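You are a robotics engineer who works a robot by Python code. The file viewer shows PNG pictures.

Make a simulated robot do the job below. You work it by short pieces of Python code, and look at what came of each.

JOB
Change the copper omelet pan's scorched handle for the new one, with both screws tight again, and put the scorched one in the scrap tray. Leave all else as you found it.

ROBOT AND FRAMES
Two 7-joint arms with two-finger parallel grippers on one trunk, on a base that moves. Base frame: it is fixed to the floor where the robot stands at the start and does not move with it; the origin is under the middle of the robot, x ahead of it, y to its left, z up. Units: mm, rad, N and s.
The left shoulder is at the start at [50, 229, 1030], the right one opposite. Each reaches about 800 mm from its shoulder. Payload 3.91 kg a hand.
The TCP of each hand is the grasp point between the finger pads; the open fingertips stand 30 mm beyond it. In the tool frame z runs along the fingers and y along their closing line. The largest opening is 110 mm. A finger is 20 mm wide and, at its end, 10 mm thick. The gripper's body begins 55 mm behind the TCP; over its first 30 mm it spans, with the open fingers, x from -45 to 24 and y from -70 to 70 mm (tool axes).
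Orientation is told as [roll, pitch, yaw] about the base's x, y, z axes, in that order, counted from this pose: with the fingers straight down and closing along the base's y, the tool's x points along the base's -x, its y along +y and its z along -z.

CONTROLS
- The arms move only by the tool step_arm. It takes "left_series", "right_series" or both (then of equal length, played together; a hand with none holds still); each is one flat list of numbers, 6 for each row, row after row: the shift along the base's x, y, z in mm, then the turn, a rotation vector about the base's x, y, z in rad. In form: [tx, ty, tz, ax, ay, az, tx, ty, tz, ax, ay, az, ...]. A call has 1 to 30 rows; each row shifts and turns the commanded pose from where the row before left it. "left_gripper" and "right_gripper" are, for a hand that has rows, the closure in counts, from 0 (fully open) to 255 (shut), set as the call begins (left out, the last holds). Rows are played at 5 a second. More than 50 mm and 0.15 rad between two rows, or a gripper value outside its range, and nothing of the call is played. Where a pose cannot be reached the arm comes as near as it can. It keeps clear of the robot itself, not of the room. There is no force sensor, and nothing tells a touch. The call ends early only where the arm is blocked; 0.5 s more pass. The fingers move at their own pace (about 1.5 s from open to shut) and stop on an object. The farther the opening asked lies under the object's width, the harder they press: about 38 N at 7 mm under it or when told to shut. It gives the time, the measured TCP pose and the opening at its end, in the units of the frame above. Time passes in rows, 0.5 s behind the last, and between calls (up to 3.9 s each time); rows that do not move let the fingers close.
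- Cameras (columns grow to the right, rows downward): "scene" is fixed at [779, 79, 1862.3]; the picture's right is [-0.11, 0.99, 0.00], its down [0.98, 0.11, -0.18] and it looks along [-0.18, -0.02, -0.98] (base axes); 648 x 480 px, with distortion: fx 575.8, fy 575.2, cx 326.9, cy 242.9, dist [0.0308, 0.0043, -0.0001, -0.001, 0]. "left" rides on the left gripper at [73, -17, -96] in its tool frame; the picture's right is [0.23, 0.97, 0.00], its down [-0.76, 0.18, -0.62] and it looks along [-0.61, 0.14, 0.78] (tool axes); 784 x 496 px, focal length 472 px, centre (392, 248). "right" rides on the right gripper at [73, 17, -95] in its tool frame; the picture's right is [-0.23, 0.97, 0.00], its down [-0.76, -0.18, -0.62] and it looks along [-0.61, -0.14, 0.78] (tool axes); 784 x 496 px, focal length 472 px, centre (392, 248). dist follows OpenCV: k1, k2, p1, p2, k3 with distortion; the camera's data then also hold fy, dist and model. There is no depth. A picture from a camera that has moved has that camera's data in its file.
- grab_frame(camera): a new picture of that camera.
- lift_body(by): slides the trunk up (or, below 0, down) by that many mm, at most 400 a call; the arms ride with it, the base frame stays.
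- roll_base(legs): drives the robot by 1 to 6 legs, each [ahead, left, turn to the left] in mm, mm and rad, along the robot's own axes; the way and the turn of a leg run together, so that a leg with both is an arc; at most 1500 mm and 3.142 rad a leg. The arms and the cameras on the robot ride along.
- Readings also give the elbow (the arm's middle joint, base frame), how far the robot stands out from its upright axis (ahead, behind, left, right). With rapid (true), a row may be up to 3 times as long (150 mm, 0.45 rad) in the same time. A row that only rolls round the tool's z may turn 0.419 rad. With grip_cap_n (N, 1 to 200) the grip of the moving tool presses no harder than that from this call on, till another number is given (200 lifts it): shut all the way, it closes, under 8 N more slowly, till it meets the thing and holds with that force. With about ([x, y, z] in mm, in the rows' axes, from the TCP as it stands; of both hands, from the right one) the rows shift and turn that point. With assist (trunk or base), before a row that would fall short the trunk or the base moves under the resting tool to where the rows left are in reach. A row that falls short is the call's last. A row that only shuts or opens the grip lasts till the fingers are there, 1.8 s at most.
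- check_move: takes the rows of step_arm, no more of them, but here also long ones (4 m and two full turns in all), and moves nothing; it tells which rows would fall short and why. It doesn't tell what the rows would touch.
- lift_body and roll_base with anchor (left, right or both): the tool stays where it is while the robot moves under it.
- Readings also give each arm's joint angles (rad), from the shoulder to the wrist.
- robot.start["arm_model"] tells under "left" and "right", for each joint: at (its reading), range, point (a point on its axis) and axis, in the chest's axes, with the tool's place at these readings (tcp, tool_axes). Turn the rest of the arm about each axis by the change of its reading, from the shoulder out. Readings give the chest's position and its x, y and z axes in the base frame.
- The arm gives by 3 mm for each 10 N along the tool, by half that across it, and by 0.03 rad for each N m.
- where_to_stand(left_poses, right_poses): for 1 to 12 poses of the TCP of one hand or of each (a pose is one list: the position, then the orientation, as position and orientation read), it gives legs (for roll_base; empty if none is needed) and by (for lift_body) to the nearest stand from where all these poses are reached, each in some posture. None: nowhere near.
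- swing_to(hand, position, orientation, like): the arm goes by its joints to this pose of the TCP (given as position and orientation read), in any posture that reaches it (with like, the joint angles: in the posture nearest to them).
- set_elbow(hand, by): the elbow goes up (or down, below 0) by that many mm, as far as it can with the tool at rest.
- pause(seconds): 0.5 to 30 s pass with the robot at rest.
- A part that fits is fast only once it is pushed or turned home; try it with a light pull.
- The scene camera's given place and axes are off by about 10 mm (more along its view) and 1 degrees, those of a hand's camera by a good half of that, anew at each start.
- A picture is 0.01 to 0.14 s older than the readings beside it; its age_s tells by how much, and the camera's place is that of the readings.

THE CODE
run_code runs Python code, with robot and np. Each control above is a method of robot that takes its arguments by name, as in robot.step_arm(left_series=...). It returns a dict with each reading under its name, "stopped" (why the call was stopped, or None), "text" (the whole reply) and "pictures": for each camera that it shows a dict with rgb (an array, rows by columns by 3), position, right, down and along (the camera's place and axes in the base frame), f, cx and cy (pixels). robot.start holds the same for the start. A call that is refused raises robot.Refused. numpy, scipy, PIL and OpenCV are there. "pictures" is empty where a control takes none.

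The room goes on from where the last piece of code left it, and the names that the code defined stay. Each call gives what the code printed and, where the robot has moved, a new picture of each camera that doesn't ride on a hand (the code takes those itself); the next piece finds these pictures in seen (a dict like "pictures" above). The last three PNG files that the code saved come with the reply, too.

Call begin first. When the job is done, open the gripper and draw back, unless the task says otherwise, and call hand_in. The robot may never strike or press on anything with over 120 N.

Request:
begin()

```text
The code runs in /workdir/runs/start0.
t: 0.0
left_position: [386.1, 156.0, 1072.4]
left_orientation: [0.001, -0.001, 0.001]
left_opening: 110.2
left_joint angles: [1.934, 0.665, -1.26, 1.782, -1.143, 2.011, -1.881]
left_elbow: [286.8, 404.1, 1125.7]
right_position: [364.9, -201.0, 1048.5]
right_orientation: [-0.002, 0.001, -0.001]
right_opening: 109.9
right_joint angles: [1.874, 0.845, -1.225, 1.943, -1.14, 2.011, -1.909]
right_elbow: [259.7, -446.6, 1100.5]
trunk travel left (down, up): [-250.0, 253.0]
robot x, y, heading: [1.7, -0.1, -0.0]
stands out: [431.0, 295.0, 473.0, 516.0]
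chest position: [0.5, -0.7, 1030.1]
chest axes: [[1.0, 0.0, 0.0], [0.0, 1.0, 0.0], [0.0, 0.0, 1.0]]
at 0 s; pictures: scene
```

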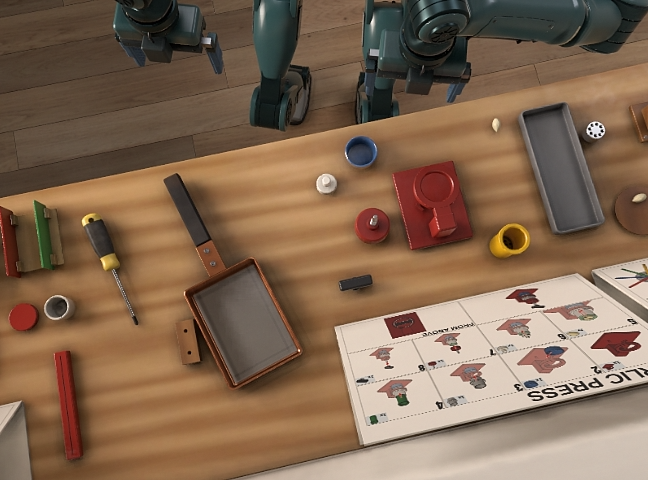

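```python
from PIL import Image
import json, cv2
print(robot.start.keys())
print(json.dumps({k:v for k,v in robot.start.items() if k not in('pictures',)},default=str)[:6000])
p=robot.start['pictures']['scene']
print({k:v for k,v in p.items() if k!='rgb'})
Image.fromarray(p['rgb']).resize((1620,1200),Image.LANCZOS).save('scene.png')
for c in ('left','right'):
    r=robot.grab_frame(camera=c)
    q=r['pictures'][c]
    print({k:v for k,v in q.items() if k!='rgb'})
    Image.fromarray(q['rgb']).save(c+'.png')
```

```text
dict_keys(['stopped', 'text', 't', 'left_position', 'left_orientation', 'left_opening', 'left_joint angles', 'left_elbow', 'right_position', 'right_orientation', 'right_opening', 'right_joint angles', 'right_elbow', 'trunk travel left (down, up)', 'robot x, y, heading', 'stands out', 'chest position', 'chest axes', 'pictures', 'arm_model'])
{"stopped": null, "text": "t: 0.0\nleft_position: [386.1, 156.0, 1072.4]\nleft_orientation: [0.001, -0.001, 0.001]\nleft_opening: 110.2\nleft_joint angles: [1.934, 0.665, -1.26, 1.782, -1.143, 2.011, -1.881]\nleft_elbow: [286.8, 404.1, 1125.7]\nright_position: [364.9, -201.0, 1048.5]\nright_orientation: [-0.002, 0.001, -0.001]\nright_opening: 109.9\nright_joint angles: [1.874, 0.845, -1.225, 1.943, -1.14, 2.011, -1.909]\nright_elbow: [259.7, -446.6, 1100.5]\ntrunk travel left (down, up): [-250.0, 253.0]\nrobot x, y, heading: [1.7, -0.1, -0.0]\nstands out: [431.0, 295.0, 473.0, 516.0]\nchest position: [0.5, -0.7, 1030.1]\nchest axes: [[1.0, 0.0, 0.0], [0.0, 1.0, 0.0], [0.0, 0.0, 1.0]]", "t": 0.0, "left_position": [386.1, 156.0, 1072.4], "left_orientation": [0.001, -0.001, 0.001], "left_opening": 110.2, "left_joint angles": [1.934, 0.665, -1.26, 1.782, -1.143, 2.011, -1.881], "left_elbow": [286.8, 404.1, 1125.7], "right_position":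 [364.9, -201.0, 1048.5], "right_orientation": [-0.002, 0.001, -0.001], "right_opening": 109.9, "right_joint angles": [1.874, 0.845, -1.225, 1.943, -1.14, 2.011, -1.909], "right_elbow": [259.7, -446.6, 1100.5], "trunk travel left (down, up)": [-250.0, 253.0], "robot x, y, heading": [1.7, -0.1, -0.0], "stands out": [431.0, 295.0, 473.0, 516.0], "chest position": [0.5, -0.7, 1030.1], "chest axes": [[1.0, 0.0, 0.0], [0.0, 1.0, 0.0], [0.0, 0.0, 1.0]], "arm_model": {"left": {"at": [1.93313, 0.66567, -1.25995, 1.78128, -1.14284, 2.00992, -1.88164], "range": [[-1.15192, 2.96706], [-0.40143, 2.56563], [-2.56563, 2.56563], [0.03491, 2.51327], [-2.86234, 2.86234], [-2.00713, 2.00713], [-3.00197, 3.00197]], "point": [[50.0, 164.6, 0.0], [50.0, 229.0, 0.0], [118.4, 286.4, 25.9], [286.8, 405.5, 96.3], [329.7, 331.7, 144.7], [386.4, 156.0, 231.4], [386.4, 156.0, 176.4]], "axis": [[0.0, -1.0, 0.0], [-0.3545, 0.0, 0.9351], [-0.7354, -0.6176, -0.2788], [0.5142, -0.2406, -0.8233], [-0.2779, 0.8613, -0.4253], [0.9516, 0.3073, 0.0005], [-0.0005, 0.0, 1.0]], "slides": [false, false, false, false, false, false, false], "tcp": [386.5, 156.0, 41.4], "tool_axes": [[-1.0, -0.0015, -0.0005], [-0.0015, 1.0, 0.0], [0.0005, 0.0, -1.0]]}, "right": {"at": [1.87379, 0.84439, -1.22505, 1.9422, -1.13953, 2.00992, -1.91009], "range": [[-1.15192, 2.96706], [-0.40143, 2.56563], [-2.56563, 2.56563], [0.03491, 2.51327], [-2.86234, 2.86234], [-2.00713, 2.00713], [-3.00197, 3.00197]], "point": [[50.0, -164.6, 0.0], [50.0, -229.0, 0.0], [109.0, -298.5, 18.4], [257.9, -448.2, 72.1], [302.8, -375.7, 120.5], [364.3, -201.6, 207.2], [364.2, -201.6, 152.2]], "axis": [[0.0, -1.0, 0.0], [0.2983, 0.0, -0.9545], [0.634, -0.7475, 0.1982], [-0.5225, -0.2251, 0.8224], [0.3012, 0.8536, 0.4251], [-0.943, 0.3327, 0.0002], [-0.0002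, 0.0, -1.0]], "slides": [false, false, false, false, false, false, false], "tcp": [364.2, -201.6, 17.2], "tool_axes": [[-1.0, 0.0, 0.0002], [0.0, 1.0, 0.0], [-0.0002, 0.0, -1.0]]}}}
{'position': array([ 779. ,   79. , 1862.3]), 'right': array([-0.1142,  0.9935,  0.    ]), 'down': array([ 0.9775,  0.1123, -0.1786]), 'along': array([-0.1774, -0.0204, -0.9839]), 'f': 575.8, 'cx': 326.9, 'cy': 242.9, 'fy': 575.2, 'dist': array([ 0.0308,  0.0043, -0.0001, -0.001 ,  0.    ]), 'model': 'radial', 'age_s': 0.047}
{'position': array([ 314. ,  138.8, 1168.2]), 'right': array([-2.278e-01,  9.737e-01, -8.000e-04]), 'down': array([0.7602, 0.1783, 0.6247]), 'along': array([ 0.6085,  0.1417, -0.7809]), 'f': 471.7, 'cx': 392.0, 'cy': 248.0, 'age_s': 0.029}
{'position': array([ 291. , -184.4, 1142. ]), 'right': array([ 0.2257,  0.9742, -0.001 ]), 'down': array([ 0.7616, -0.1759,  0.6236]), 'along': array([ 0.6073, -0.1415, -0.7817]), 'f': 471.7, 'cx': 392.0, 'cy': 248.0, 'age_s': 0.025}
at 0 s; pictures: scene.png, left.png, right.png
```

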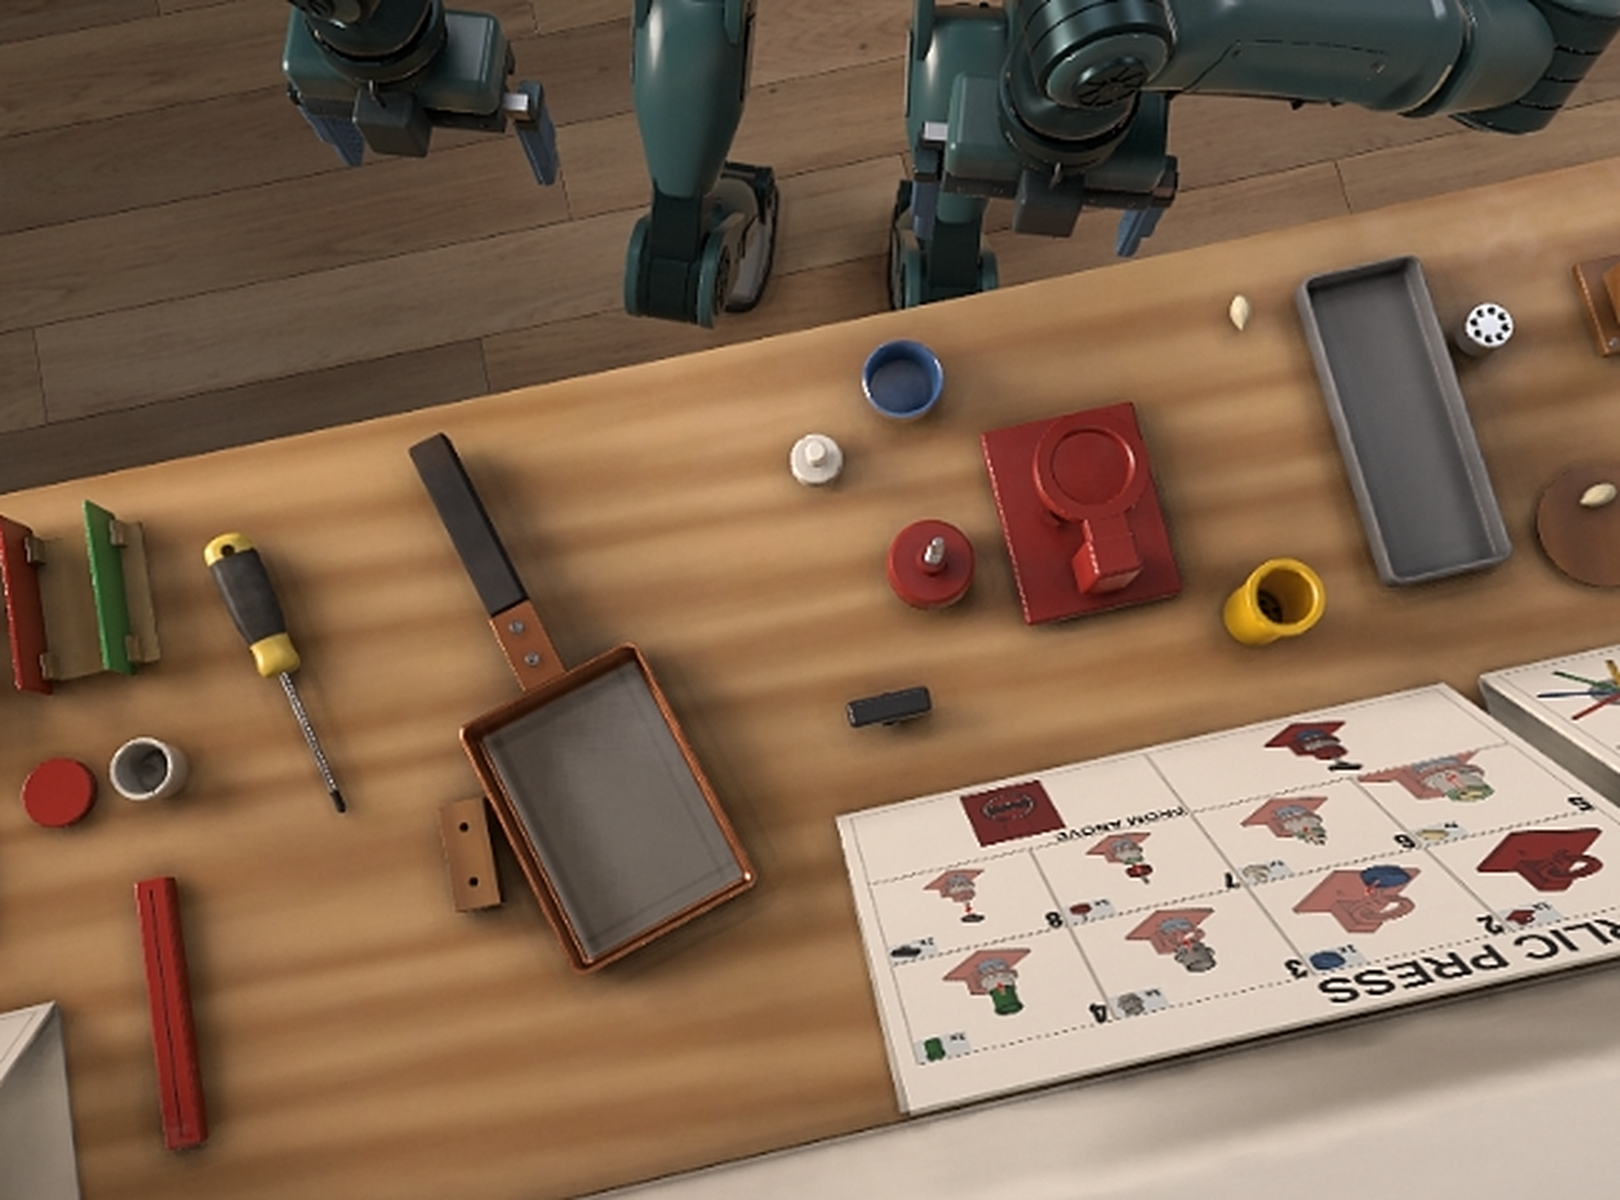

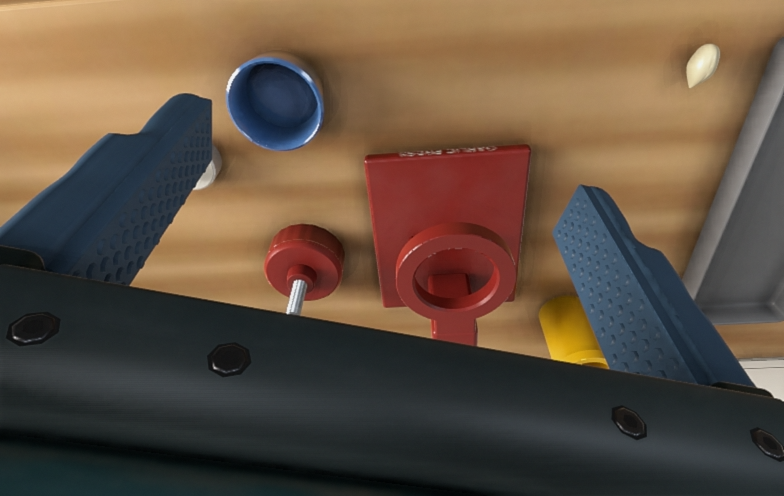

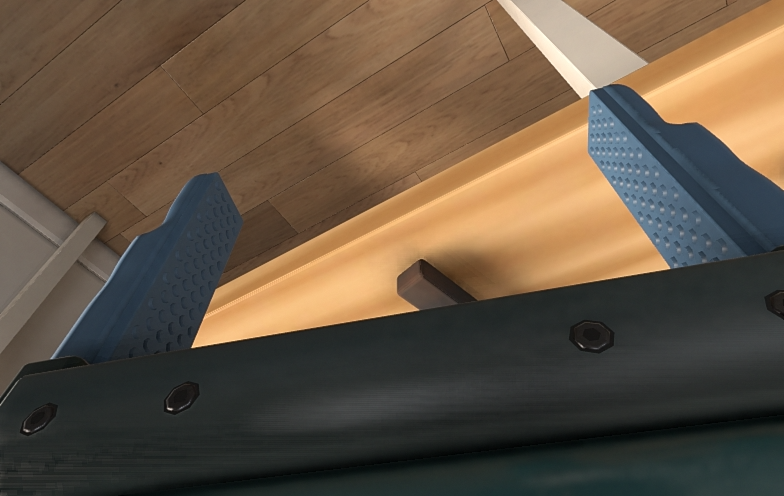

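```python
import time
from scipy.spatial.transform import Rotation as Rot
def ray(p,u,v):
    if 'dist' in p:
        K=np.array([[p['f'],0,p['cx']],[0,p.get('fy',p['f']),p['cy']],[0,0,1]])
        x,y=cv2.undistortPoints(np.array([[[u,v]]],float),K,np.array(p['dist']))[0,0]
    else:
        x=(u-p['cx'])/p['f']; y=(v-p['cy'])/p['f']
    d=np.array(p['along'])+x*np.array(p['right'])+y*np.array(p['down'])
    return np.array(p['position'],float), d/np.linalg.norm(d)
def onz(p,u,v,z):
    o,d=ray(p,u,v); return o+d*(z-o[2])/d[2]
def tri(obs):
    A=np.zeros((3,3));b=np.zeros(3);R=[]
    for p,u,v in obs:
        o,d=ray(p,u,v);M=np.eye(3)-np.outer(d,d);A+=M;b+=M@o;R.append((o,M))
    X=np.linalg.solve(A,b)
    return X,[round(float(np.linalg.norm(M@(X-o))),1) for o,M in R]
def proj(p,X):
    d=np.array(X,float)-p['position']
    x=d@p['right']/(d@p['along']);y=d@p['down']/(d@p['along'])
    if 'dist' in p:
        k=p['dist'];r2=x*x+y*y;s=1+k[0]*r2+k[1]*r2*r2
        x,y=x*s+2*k[2]*x*y+k[3]*(r2+2*x*x), y*s+k[2]*(r2+2*y*y)+2*k[3]*x*y
    return np.array([p['cx']+p['f']*x,p['cy']+p.get('fy',p['f'])*y])
S0=robot.start['pictures']['scene']
L0=robot.grab_frame(camera='left')['pictures']['left']
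R0=robot.grab_frame(camera='right')['pictures']['right']
print(tri([(S0,1240/2.5,312/2.5),(L0,703,65)]))
print(tri([(S0,903/2.5,378/2.5),(L0,275,103)]))
print(tri([(S0,981/2.5,435/2.5),(L0,365,157)]))
print(tri([(S0,1133/2.5,403/2.5),(L0,530,146)]))
print(tri([(S0,425/2.5,442/2.5),(R0,410,280)]))
np.set_printoptions(precision=3,suppress=True)
```

```text
(array([358.06917261, 332.47259671, 891.14663284]), [0.3, 0.3])
(array([434.8866102 ,  97.87286826, 896.57656835]), [2.3, 2.3])
(array([465.54155893, 157.45986504, 880.84468954]), [2.2, 2.2])
(array([431.3065816 , 262.1078528 , 882.54657975]), [2.3, 2.3])
(array([ 518.38339154, -225.2217603 ,  890.67777233]), [1.3, 1.3])
at 0 s; pictures: none, as the robot has not moved
```

```python
for n,(u,v,z) in dict(hend=(425,442,895),screw1=(517,627,900),screw2=(532,659,900),pan1=(462,730,905),pan2=(635,645,905),pan3=(755,880,905),pan4=(580,972,905),blk1=(463,827,890),blk2=(473,881,890),sd_end=(224,537,885),sd_neck=(282,675,885),sd_tip=(341,810,875),red1=(155,880,885),red2=(187,1147,885),tray1=(1300,280,890),tray2=(1417,257,890),tray3=(1510,555,890),tray4=(1385,585,890),edge1=(0,495,875),edge2=(1620,160,875)).items():
    print(n,onz(S0,u/2.5,v/2.5,z))
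im=Image.fromarray(S0['rgb'])
im.crop((60,160,330,410)).resize((1350,1250),Image.LANCZOS).save('a.png')
```

```text
hend [ 519.617 -225.225  895.   ]
screw1 [ 642.198 -141.173  900.   ]
screw2 [ 662.698 -127.851  900.   ]
pan1 [ 715.7   -165.638  905.   ]
pan2 [646.034 -59.596 905.   ]
pan3 [790.957  39.495 905.   ]
pan4 [861.362 -65.328 905.   ]
blk1 [ 778.557 -158.476  890.   ]
blk2 [ 812.708 -146.263  890.   ]
sd_end [ 600.535 -354.526  885.   ]
sd_neck [ 691.014 -297.766  885.   ]
sd_tip [ 776.446 -245.562  875.   ]
red1 [ 835.196 -355.337  885.   ]
red2 [ 997.555 -301.176  885.   ]
tray1 [328.65  373.754 890.   ]
tray2 [302.283 455.127 890.   ]
tray3 [513.103 527.487 890.   ]
tray4 [543.817 443.953 890.   ]
edge1 [ 586.914 -517.785  875.   ]
edge2 [204.286 602.919 875.   ]
at 0 s; pictures: a.png
```

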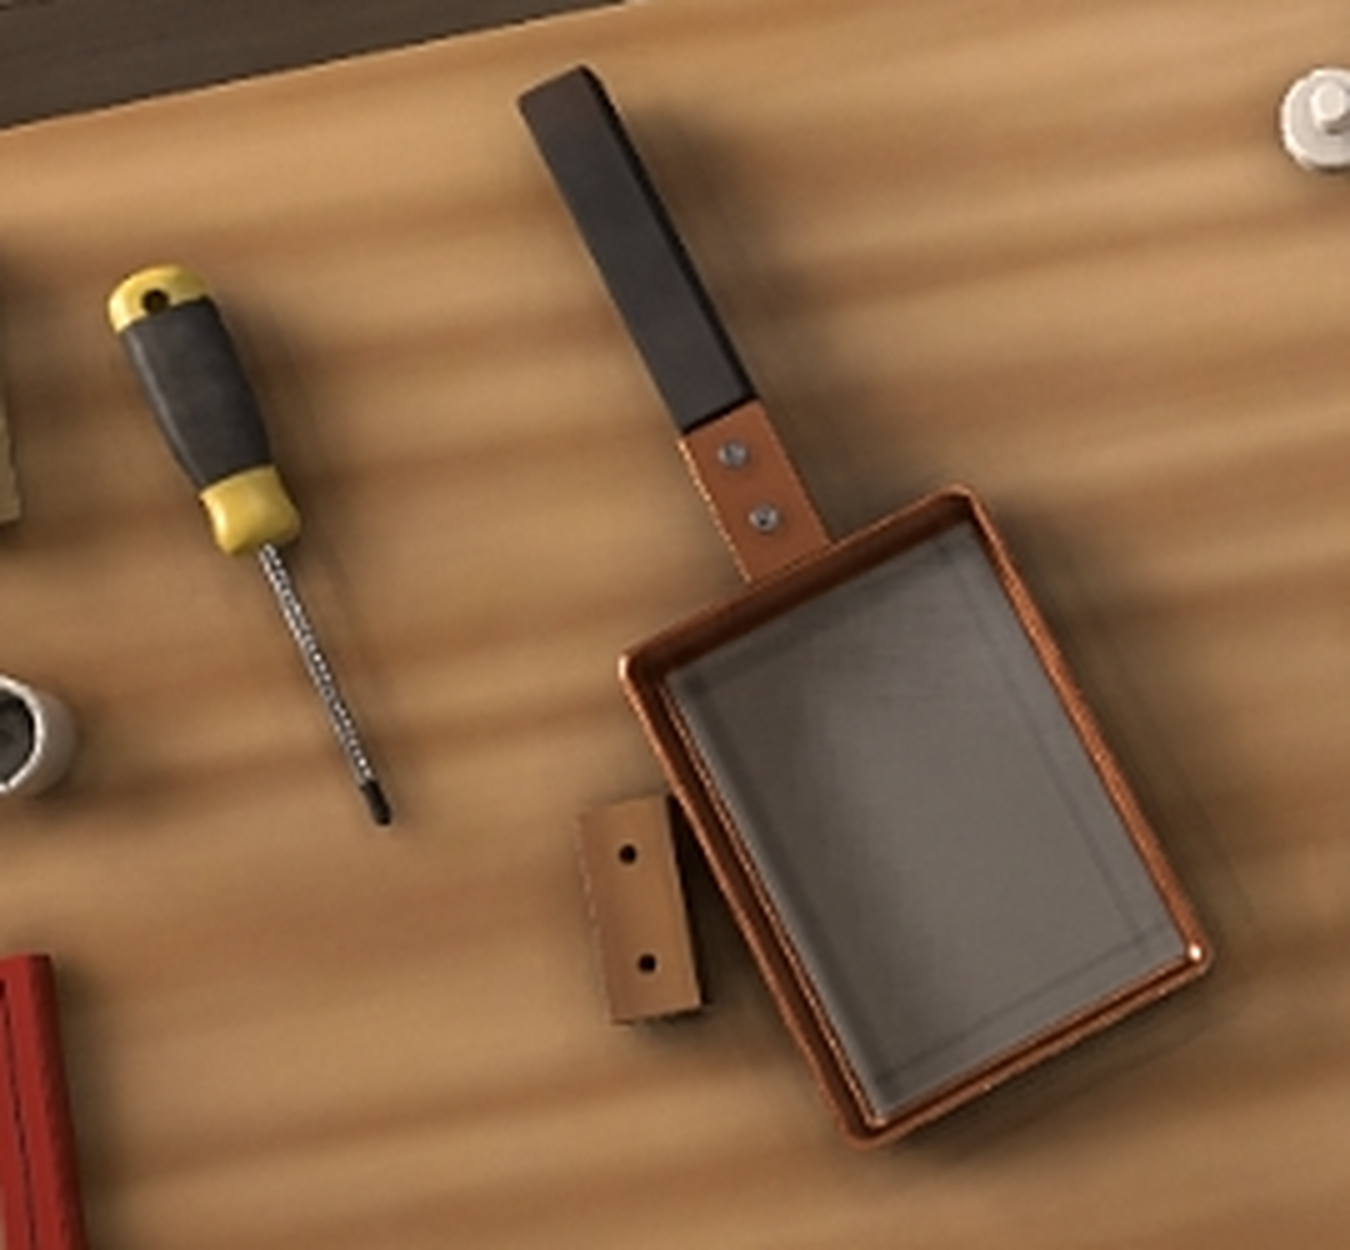

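```python
RREF=np.diag([-1.,1,-1])
ST=dict(robot.start)
def upd(r):
    for k,v in r.items():
        if k not in('pictures','text'): ST[k]=v
    return r
def o2R(o): return Rot.from_euler('xyz',o).as_matrix()@RREF
def R2o(R): return Rot.from_matrix(R@RREF).as_euler('xyz')
def pose(h): return np.array(ST[h+'_position'],float),o2R(ST[h+'_orientation'])
def rows_to(p0,R0_,p1,R1,step=40,astep=0.12,nmin=1):
    dp=np.array(p1,float)-p0; rv=Rot.from_matrix(R1@R0_.T).as_rotvec()
    n=int(max(nmin,np.ceil(np.linalg.norm(dp)/step),np.ceil(np.linalg.norm(rv)/astep)))
    return [list(dp/n)+list(rv/n) for _ in range(n)]
def flat(rows): return [float(x) for r in rows for x in r]
def play(h,rows,grip=None,**kw):
    r=None
    for i in range(0,len(rows),30):
        a={h+'_series':flat(rows[i:i+30])}
        if grip is not None: a[h+'_gripper']=int(grip)
        r=upd(robot.step_arm(**a,**kw))
        if r['stopped']: print('STOPPED',r['stopped']); break
    return r
def show(h):
    print(h,ST[h+'_position'],ST[h+'_orientation'],'open',ST[h+'_opening'],'j',ST[h+'_joint angles'],'elb',ST[h+'_elbow'],'t',ST['t'])
def move(h,p=None,o=None,R=None,grip=None,step=40,astep=0.12,quiet=False,**kw):
    p0,R0_=pose(h)
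    if p is None:p=p0
    if R is None: R=R0_ if o is None else o2R(o)
    r=play(h,rows_to(p0,R0_,p,R,step,astep),grip,**kw)
    if not quiet: show(h)
    return r
def check(h,p,o=None,R=None):
    p0,R0_=pose(h)
    if R is None: R=R0_ if o is None else o2R(o)
    r=robot.check_move(**{h+'_series':flat(rows_to(p0,R0_,p,R,100,0.3))})
    print(r['text'])
PICS={}
def snap(c,name=None,scale=1,save=True):
    r=robot.grab_frame(camera=c); upd(r); q=r['pictures'][c]
    if c!='scene': q['tcp']=pose(c)
    name=name or c
    PICS[name]=q
    if save:
        im=Image.fromarray(q['rgb'])
        if scale!=1: im=im.resize((int(im.width*scale),int(im.height*scale)),Image.LANCZOS)
        im.save(name+'.png')
    return q
check('left',[330,400,1250],[0,0,0.9])
check('right',[450,-300,1250],[0,0,-0.3])
```

```text
left hand would fall short: row 3, 4 (row 3: joint 1, 6 at its end (1 is at the shoulder); short by 7.0 mm and 0.017 rad; another posture of the arm reaches the last pose; with assist the robot looks for a place from which the rows are in reach)
right hand would fall short: row 3 (row 3: joint 3, 6 at its end (1 is at the shoulder); short by 5.0 mm and 0.0 rad; another posture of the arm reaches the last pose; with assist the robot looks for a place from which the rows are in reach)
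at 0 s; pictures: scene
```

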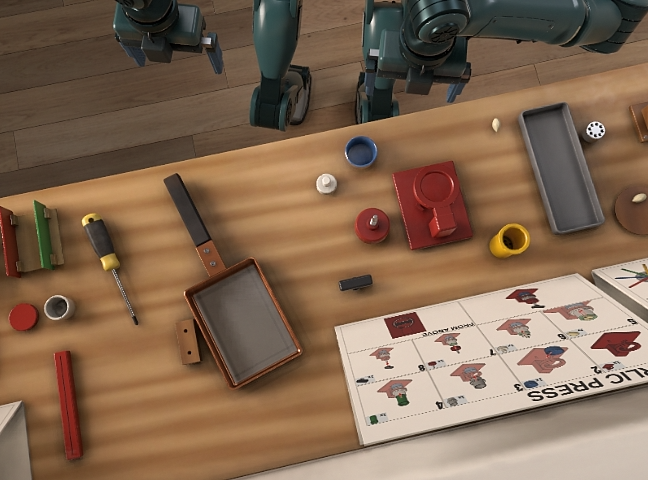

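```python
upd(robot.lift_body(by=220)); show('left'); show('right')
move('left',[330,400,1280],[0,-0.15,0.9])
move('right',[430,-330,1260],[0,-0.15,-0.5])
snap('left','L1',1.5);snap('right','R1',1.5)
```

```text
left [386.8, 156.4, 1290.1] [0.001, -0.001, 0.001] open 110.2 j [1.936, 0.665, -1.26, 1.778, -1.141, 2.012, -1.883] elb [285.1, 407.2, 1345.3] t 3.3
right [364.5, -203.3, 1266.4] [-0.002, 0.001, -0.001] open 109.9 j [1.876, 0.843, -1.225, 1.939, -1.138, 2.012, -1.911] elb [257.0, -448.0, 1321.0] t 3.3
left [329.1, 398.5, 1279.9] [-0.007, -0.147, 0.899] open 110.2 j [2.775, 1.342, -2.147, 1.969, -1.253, 2.016, -1.651] elb [93.6, 527.2, 1327.8] t 5.4
right [429.7, -329.9, 1261.2] [0.001, -0.153, -0.498] open 109.9 j [2.089, 1.082, -1.583, 1.778, -1.379, 1.897, -1.937] elb [192.5, -492.1, 1332.6] t 6.8
at 7 s; pictures: scene, L1.png, R1.png
```

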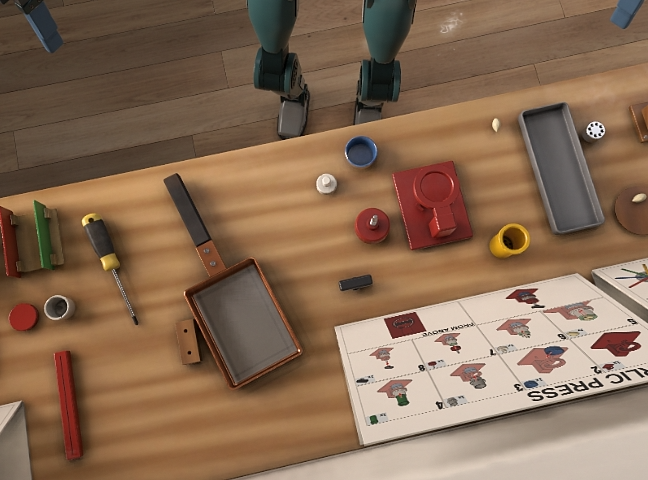

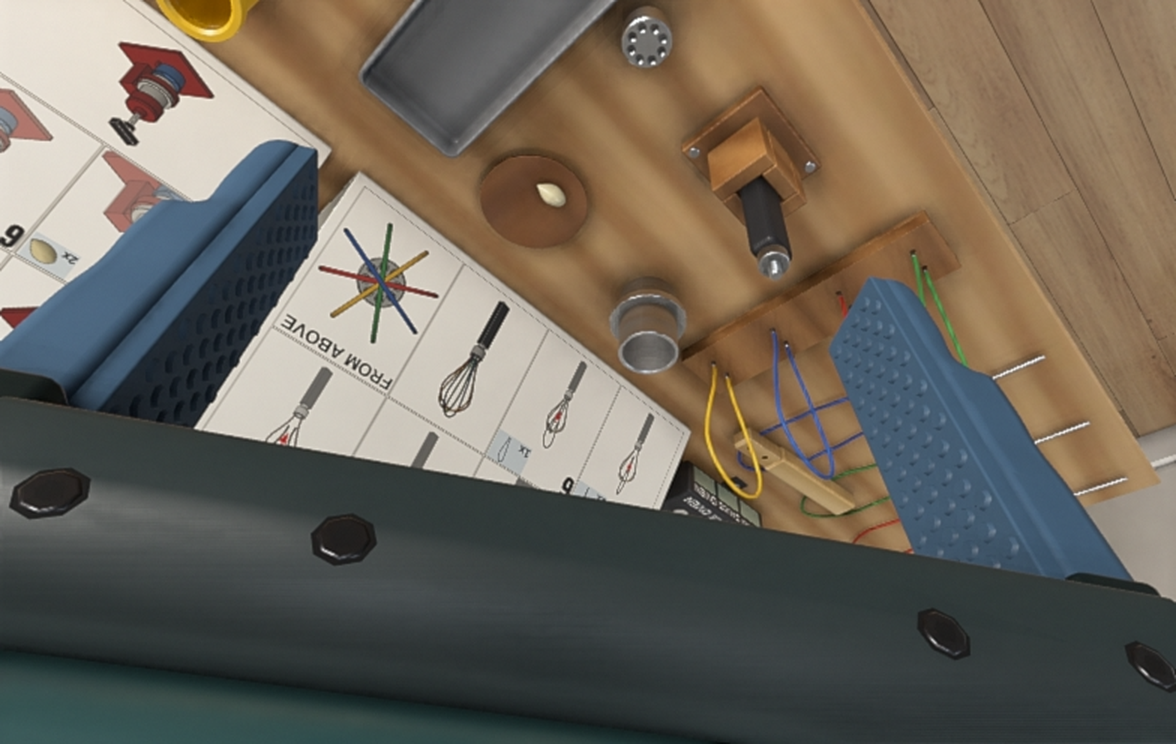

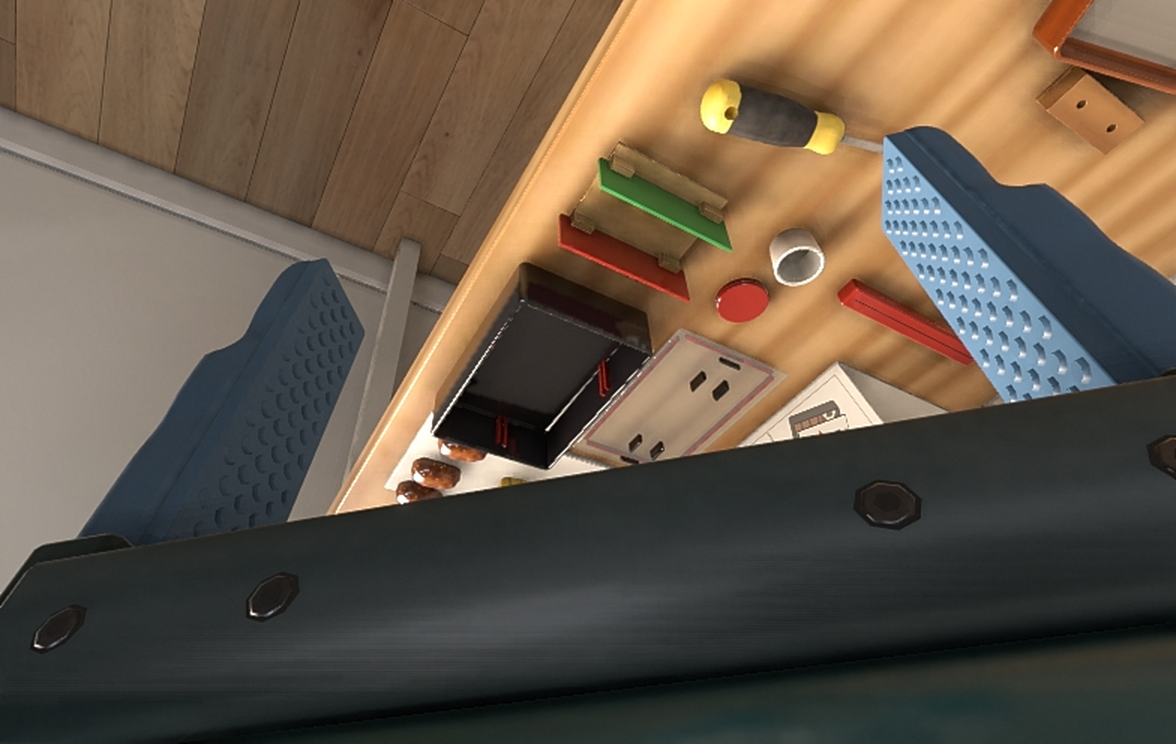

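```python
move('left',[350,420,1400],[0,-0.6,1.0])
move('right',[480,-380,1400],[0,-0.6,-0.7])
snap('left','L2',1.5);snap('right','R2',1.5)
```

```text
left [340.2, 408.0, 1340.9] [0.007, -0.371, 0.95] open 110.2 j [2.962, 1.176, -2.269, 1.901, -1.333, 2.011, -1.676] elb [84.5, 509.6, 1379.4] t 7.8
right [480.6, -381.3, 1399.7] [0.0, -0.594, -0.699] open 109.9 j [2.435, 0.909, -1.778, 1.51, -1.662, 1.88, -2.014] elb [187.6, -463.6, 1402.4] t 9.2
at 9 s; pictures: scene, L2.png, R2.png
```

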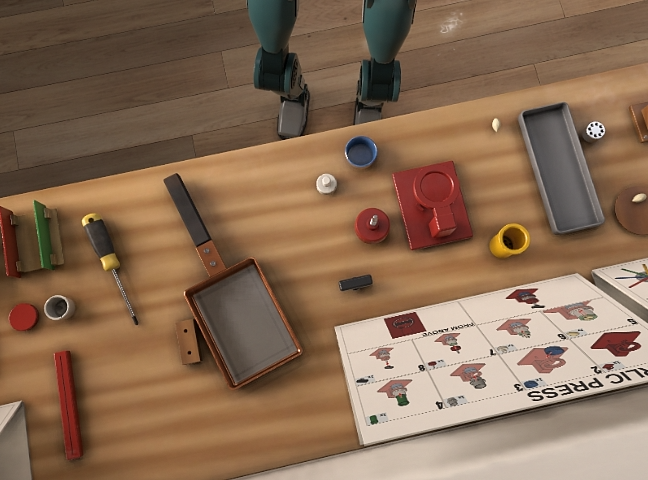

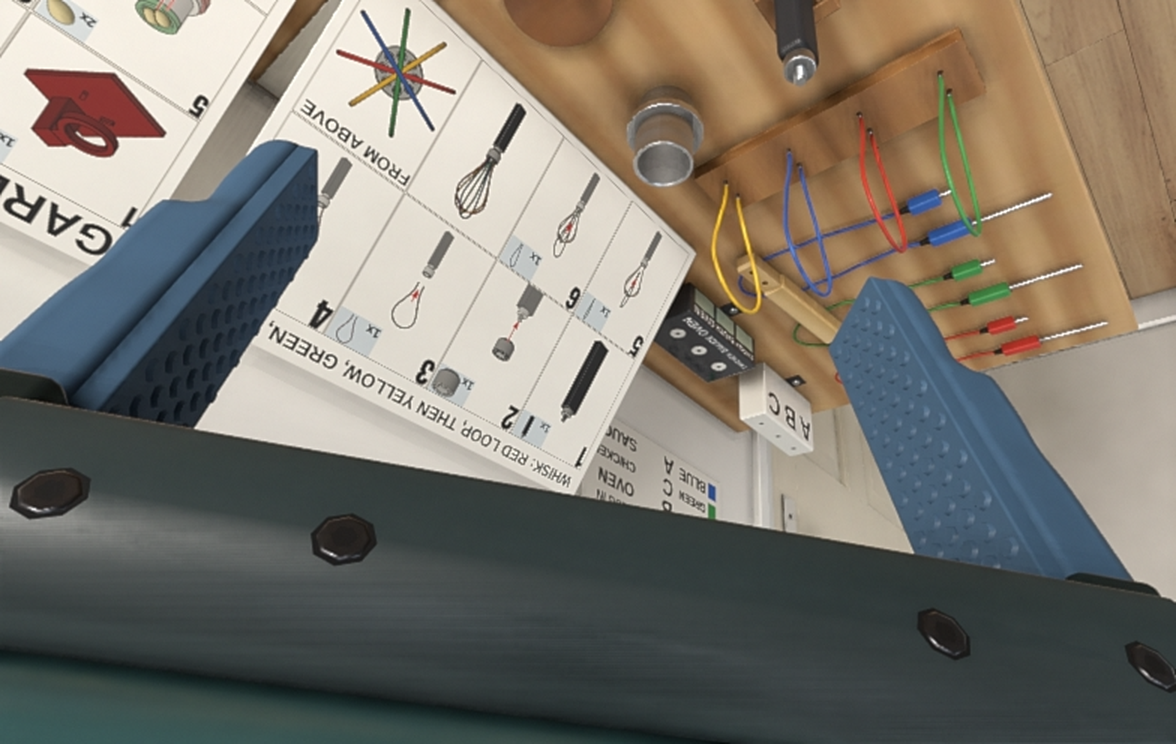

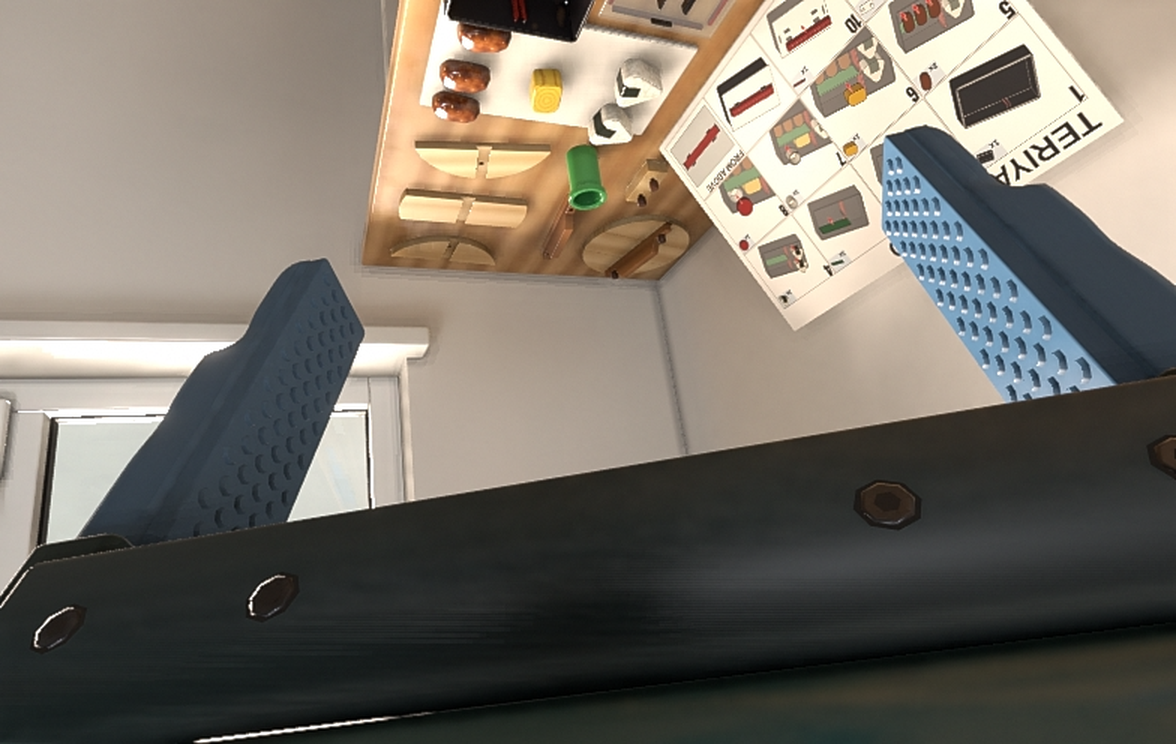

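```python
def crop(name,box,s=4,out='a.png'):
    q=PICS[name] if isinstance(name,str) else name
    im=Image.fromarray(q['rgb']).crop(box)
    im=im.resize((int(im.width*s),int(im.height*s)),Image.BICUBIC); im.save(out); return im
crop('L1',(440,240,640,380),6,'a.png')
crop('R2',(240,60,480,200),5,'b.png')
print(onz(PICS['L1'],745/1.5,440/1.5,890),onz(PICS['L1'],850/1.5,510/1.5,890))
print(tri([(PICS['L1'],765/1.5,457/1.5),(PICS['L2'],768/1.5,281/1.5)]))
print(onz(PICS['R2'],570/1.5,205/1.5,890),onz(PICS['R2'],548/1.5,255/1.5,890))
```

```text
[417.099 933.671 890.   ] [ 340.871 1114.953  890.   ]
(array([379.941, 845.38 , 984.893]), [3.8, 3.8])
[1005.664 -965.513  890.   ] [ 1066.114 -1103.253   890.   ]
at 9 s; pictures: a.png, b.png
```

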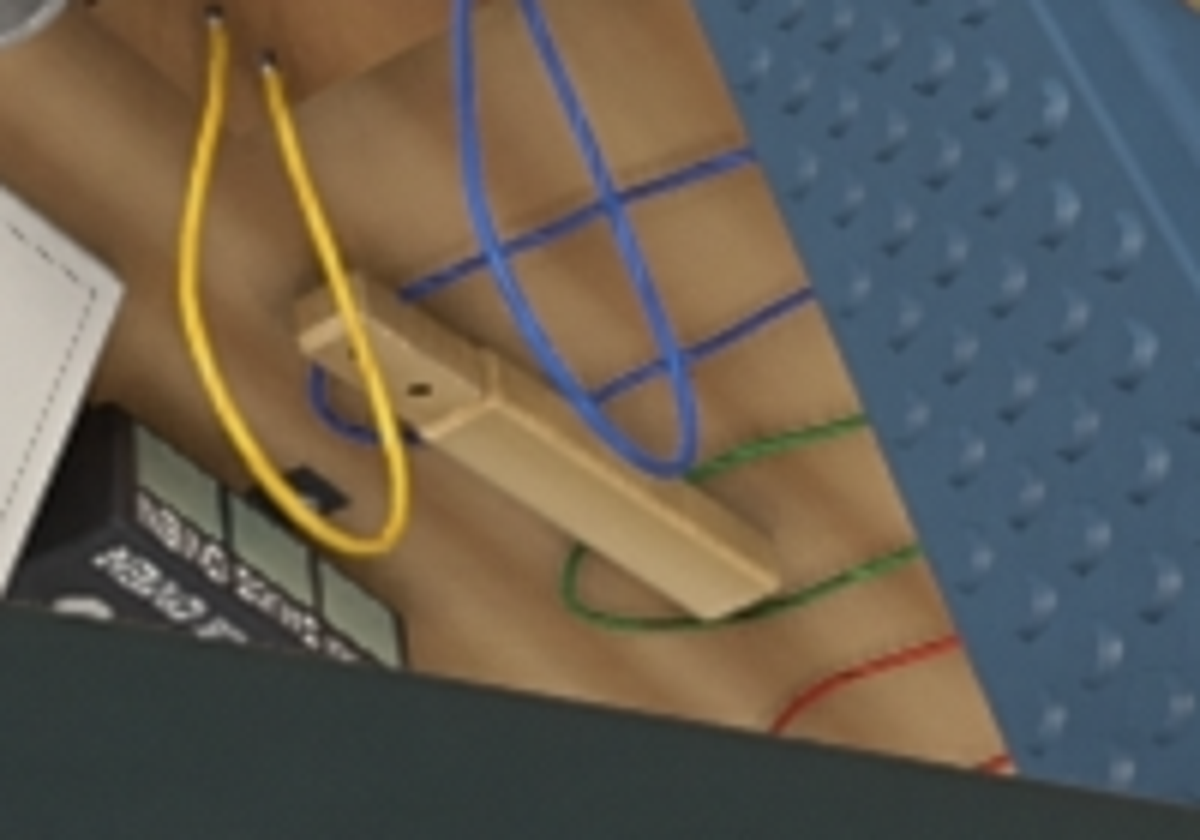

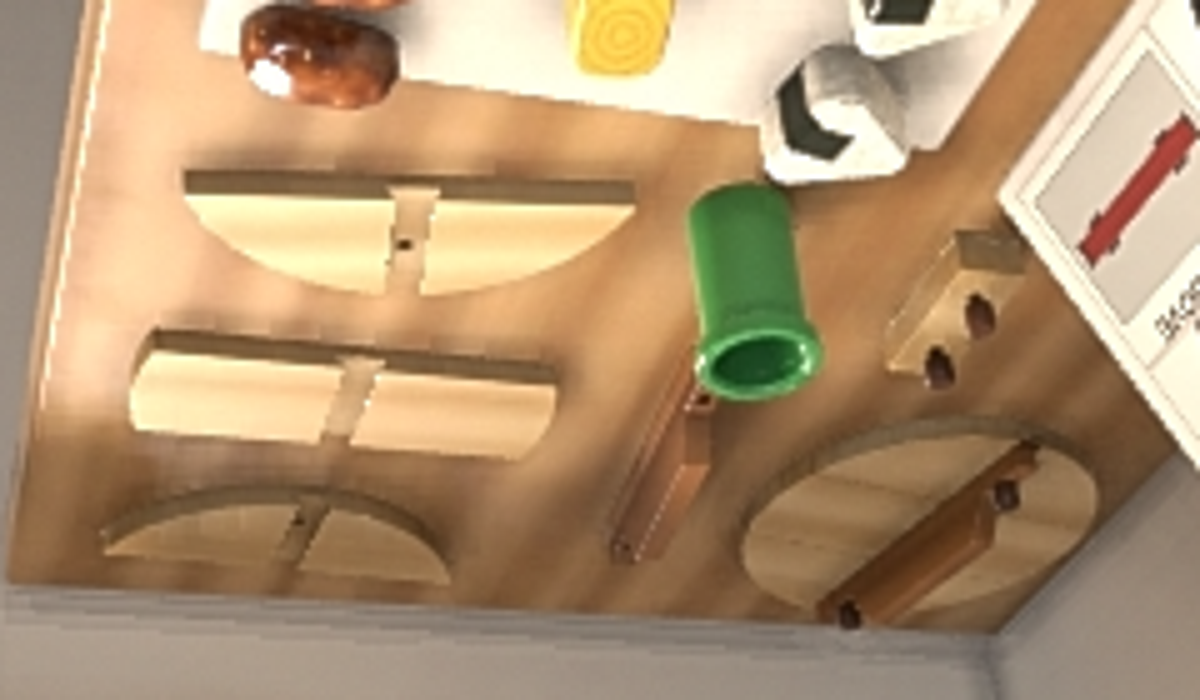

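```python
move('left',[330,330,1250],[0,-0.1,0.5])
move('right',[560,-230,1150],[0,0,0.3])
snap('right','R3',1.5)
move('right',[630,-160,1010],[0,0,0.6])
snap('right','R4',2)
```

```text
left [331.1, 331.2, 1250.5] [-0.003, -0.103, 0.497] open 110.2 j [2.62, 1.278, -2.053, 2.105, -1.157, 1.854, -1.838] elb [111.5, 520.1, 1337.0] t 10.7
right [560.1, -227.7, 1150.6] [0.004, -0.001, 0.303] open 109.9 j [1.869, 0.602, -1.785, 1.253, -1.323, 1.606, -2.815] elb [304.9, -388.4, 1323.7] t 13.2
right [599.0, -189.6, 1069.6] [-0.002, 0.0, 0.47] open 109.9 j [1.609, 0.431, -1.593, 1.028, -1.539, 1.583, -3.016] elb [339.6, -341.0, 1253.1] t 14.4
at 14 s; pictures: scene, R3.png, R4.png
```

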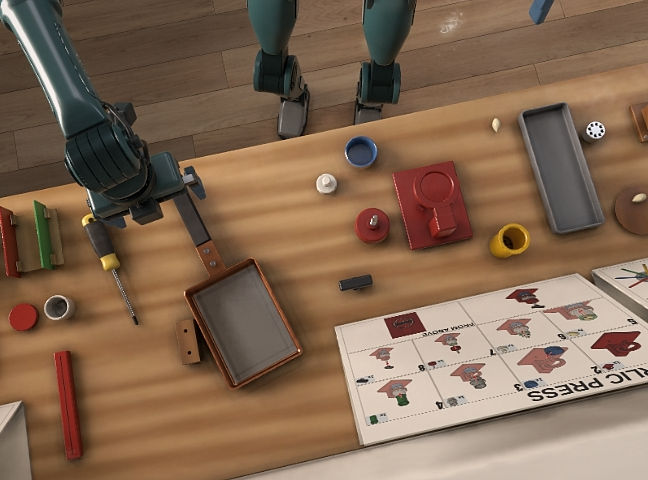

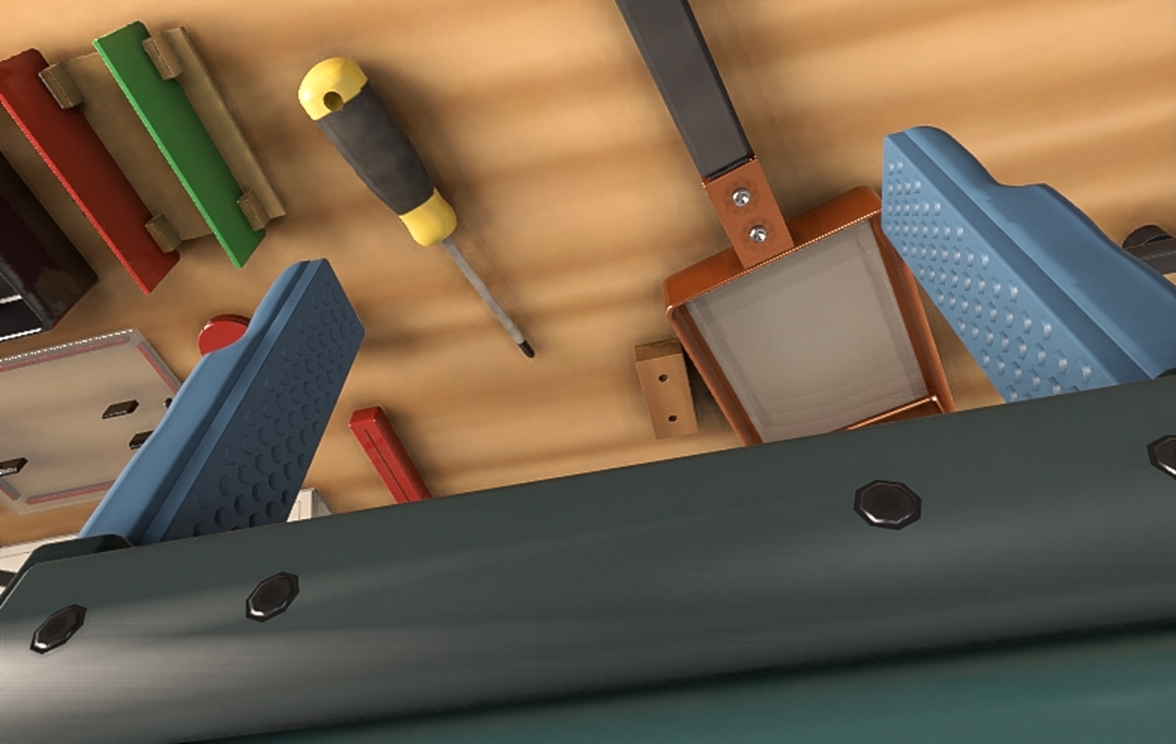

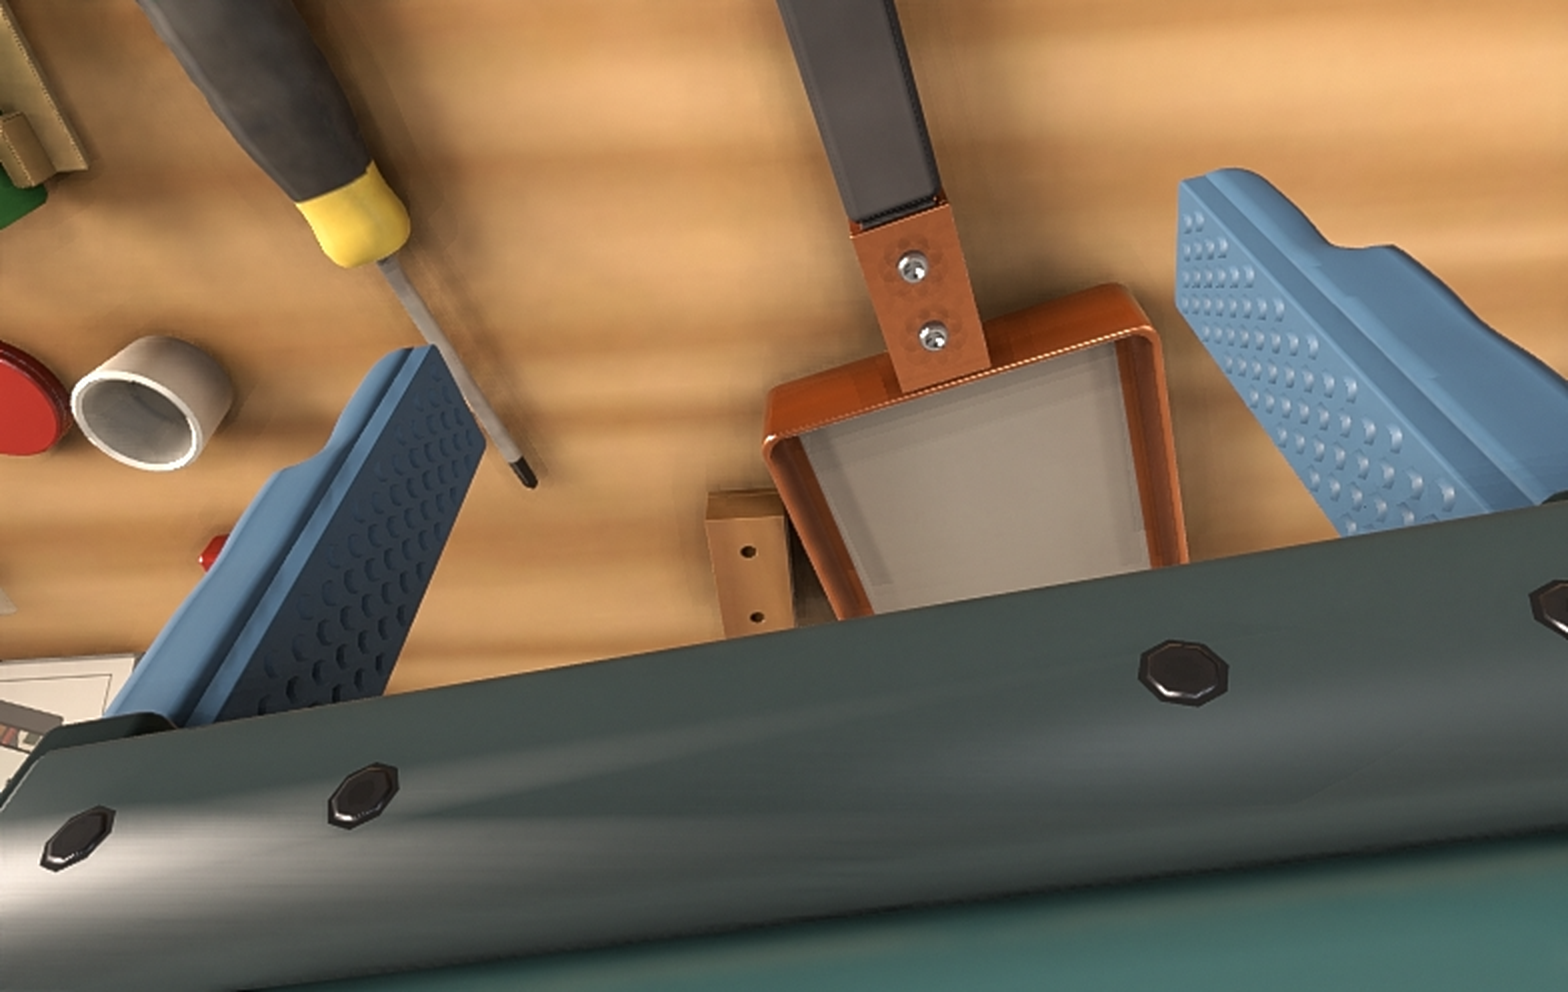

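```python
move('right',[640,-150,1010],[0,0,0.2])
snap('right','R5',2)
print(tri([(PICS['R3'],741/1.5,197/1.5),(PICS['R4'],913/2,267/2),(S0,517/2.5,627/2.5)]))
print(tri([(PICS['R3'],758/1.5,234/1.5),(PICS['R4'],933/2,337/2),(S0,532/2.5,659/2.5)]))
```

```text
right [639.7, -151.0, 1009.8] [0.002, -0.001, 0.195] open 109.9 j [1.504, 0.148, -1.611, 0.569, -1.562, 1.489, -2.915] elb [356.8, -256.1, 1228.1] t 15.5
(array([ 639.934, -140.387,  895.117]), [1.7, 0.9, 2.5])
(array([ 660.639, -126.764,  895.968]), [1.8, 0.7, 2.5])
at 15 s; pictures: scene, R5.png
```

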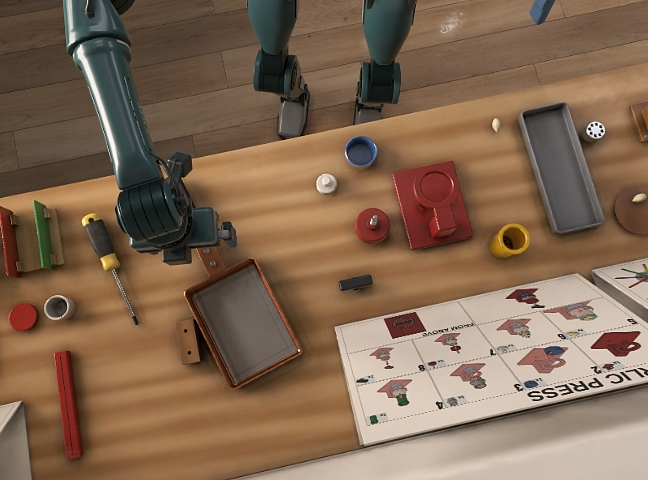

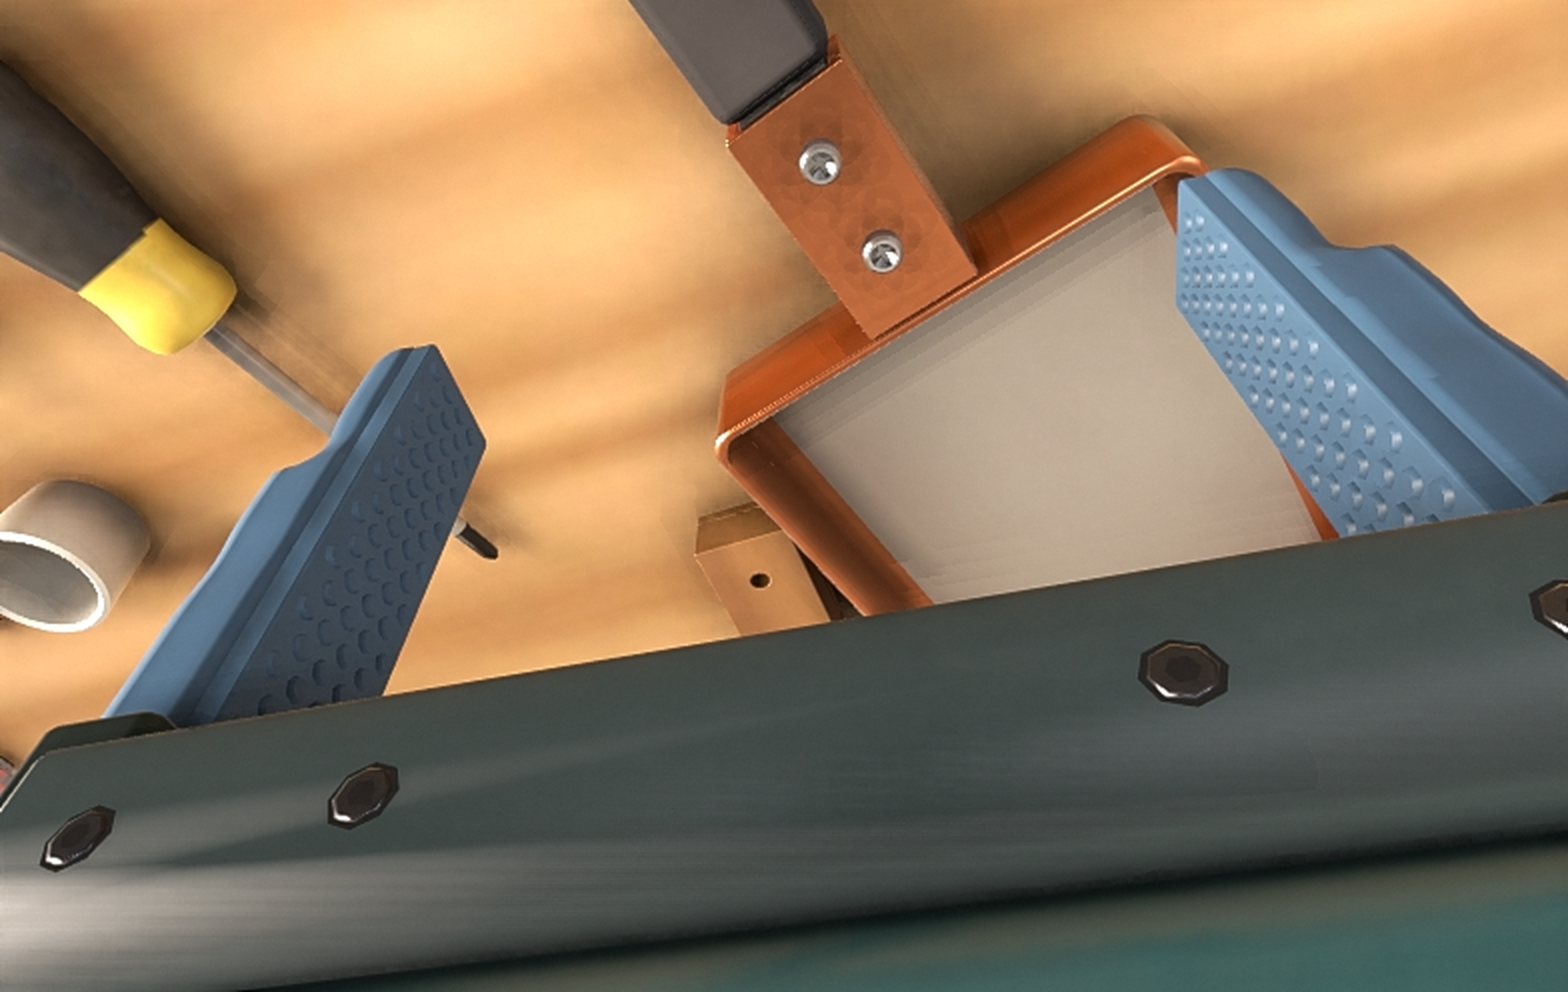

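```python
move('right',[600,-200,1120],[0,0,0.1])
move('right',[300,-330,1100],[0,0,0.33])
snap('right','R6',1.2)
move('left',[200,330,1100],[0,0,0.33])
snap('left','L6',1.2)
print(ST['stands out'],ST['chest position'])
```

```text
right [600.2, -200.0, 1121.7] [-0.001, -0.003, 0.103] open 109.9 j [1.688, 0.438, -1.566, 1.0, -1.513, 1.672, -2.679] elb [338.1, -340.3, 1279.1] t 16.9
right [300.4, -329.2, 1098.6] [-0.004, -0.006, 0.331] open 109.9 j [1.635, 1.517, -1.461, 2.353, -1.45, 1.689, -2.63] elb [83.6, -537.3, 1248.4] t 19.2
left [239.8, 329.3, 1145.1] [0.008, -0.027, 0.374] open 110.2 j [2.524, 1.669, -2.059, 2.512, -1.264, 1.906, -1.852] elb [47.8, 540.3, 1229.0] t 20.6
[348.0, 295.0, 603.0, 600.0] [0.1, 0.2, 1245.0]
at 21 s; pictures: scene, R6.png, L6.png
```

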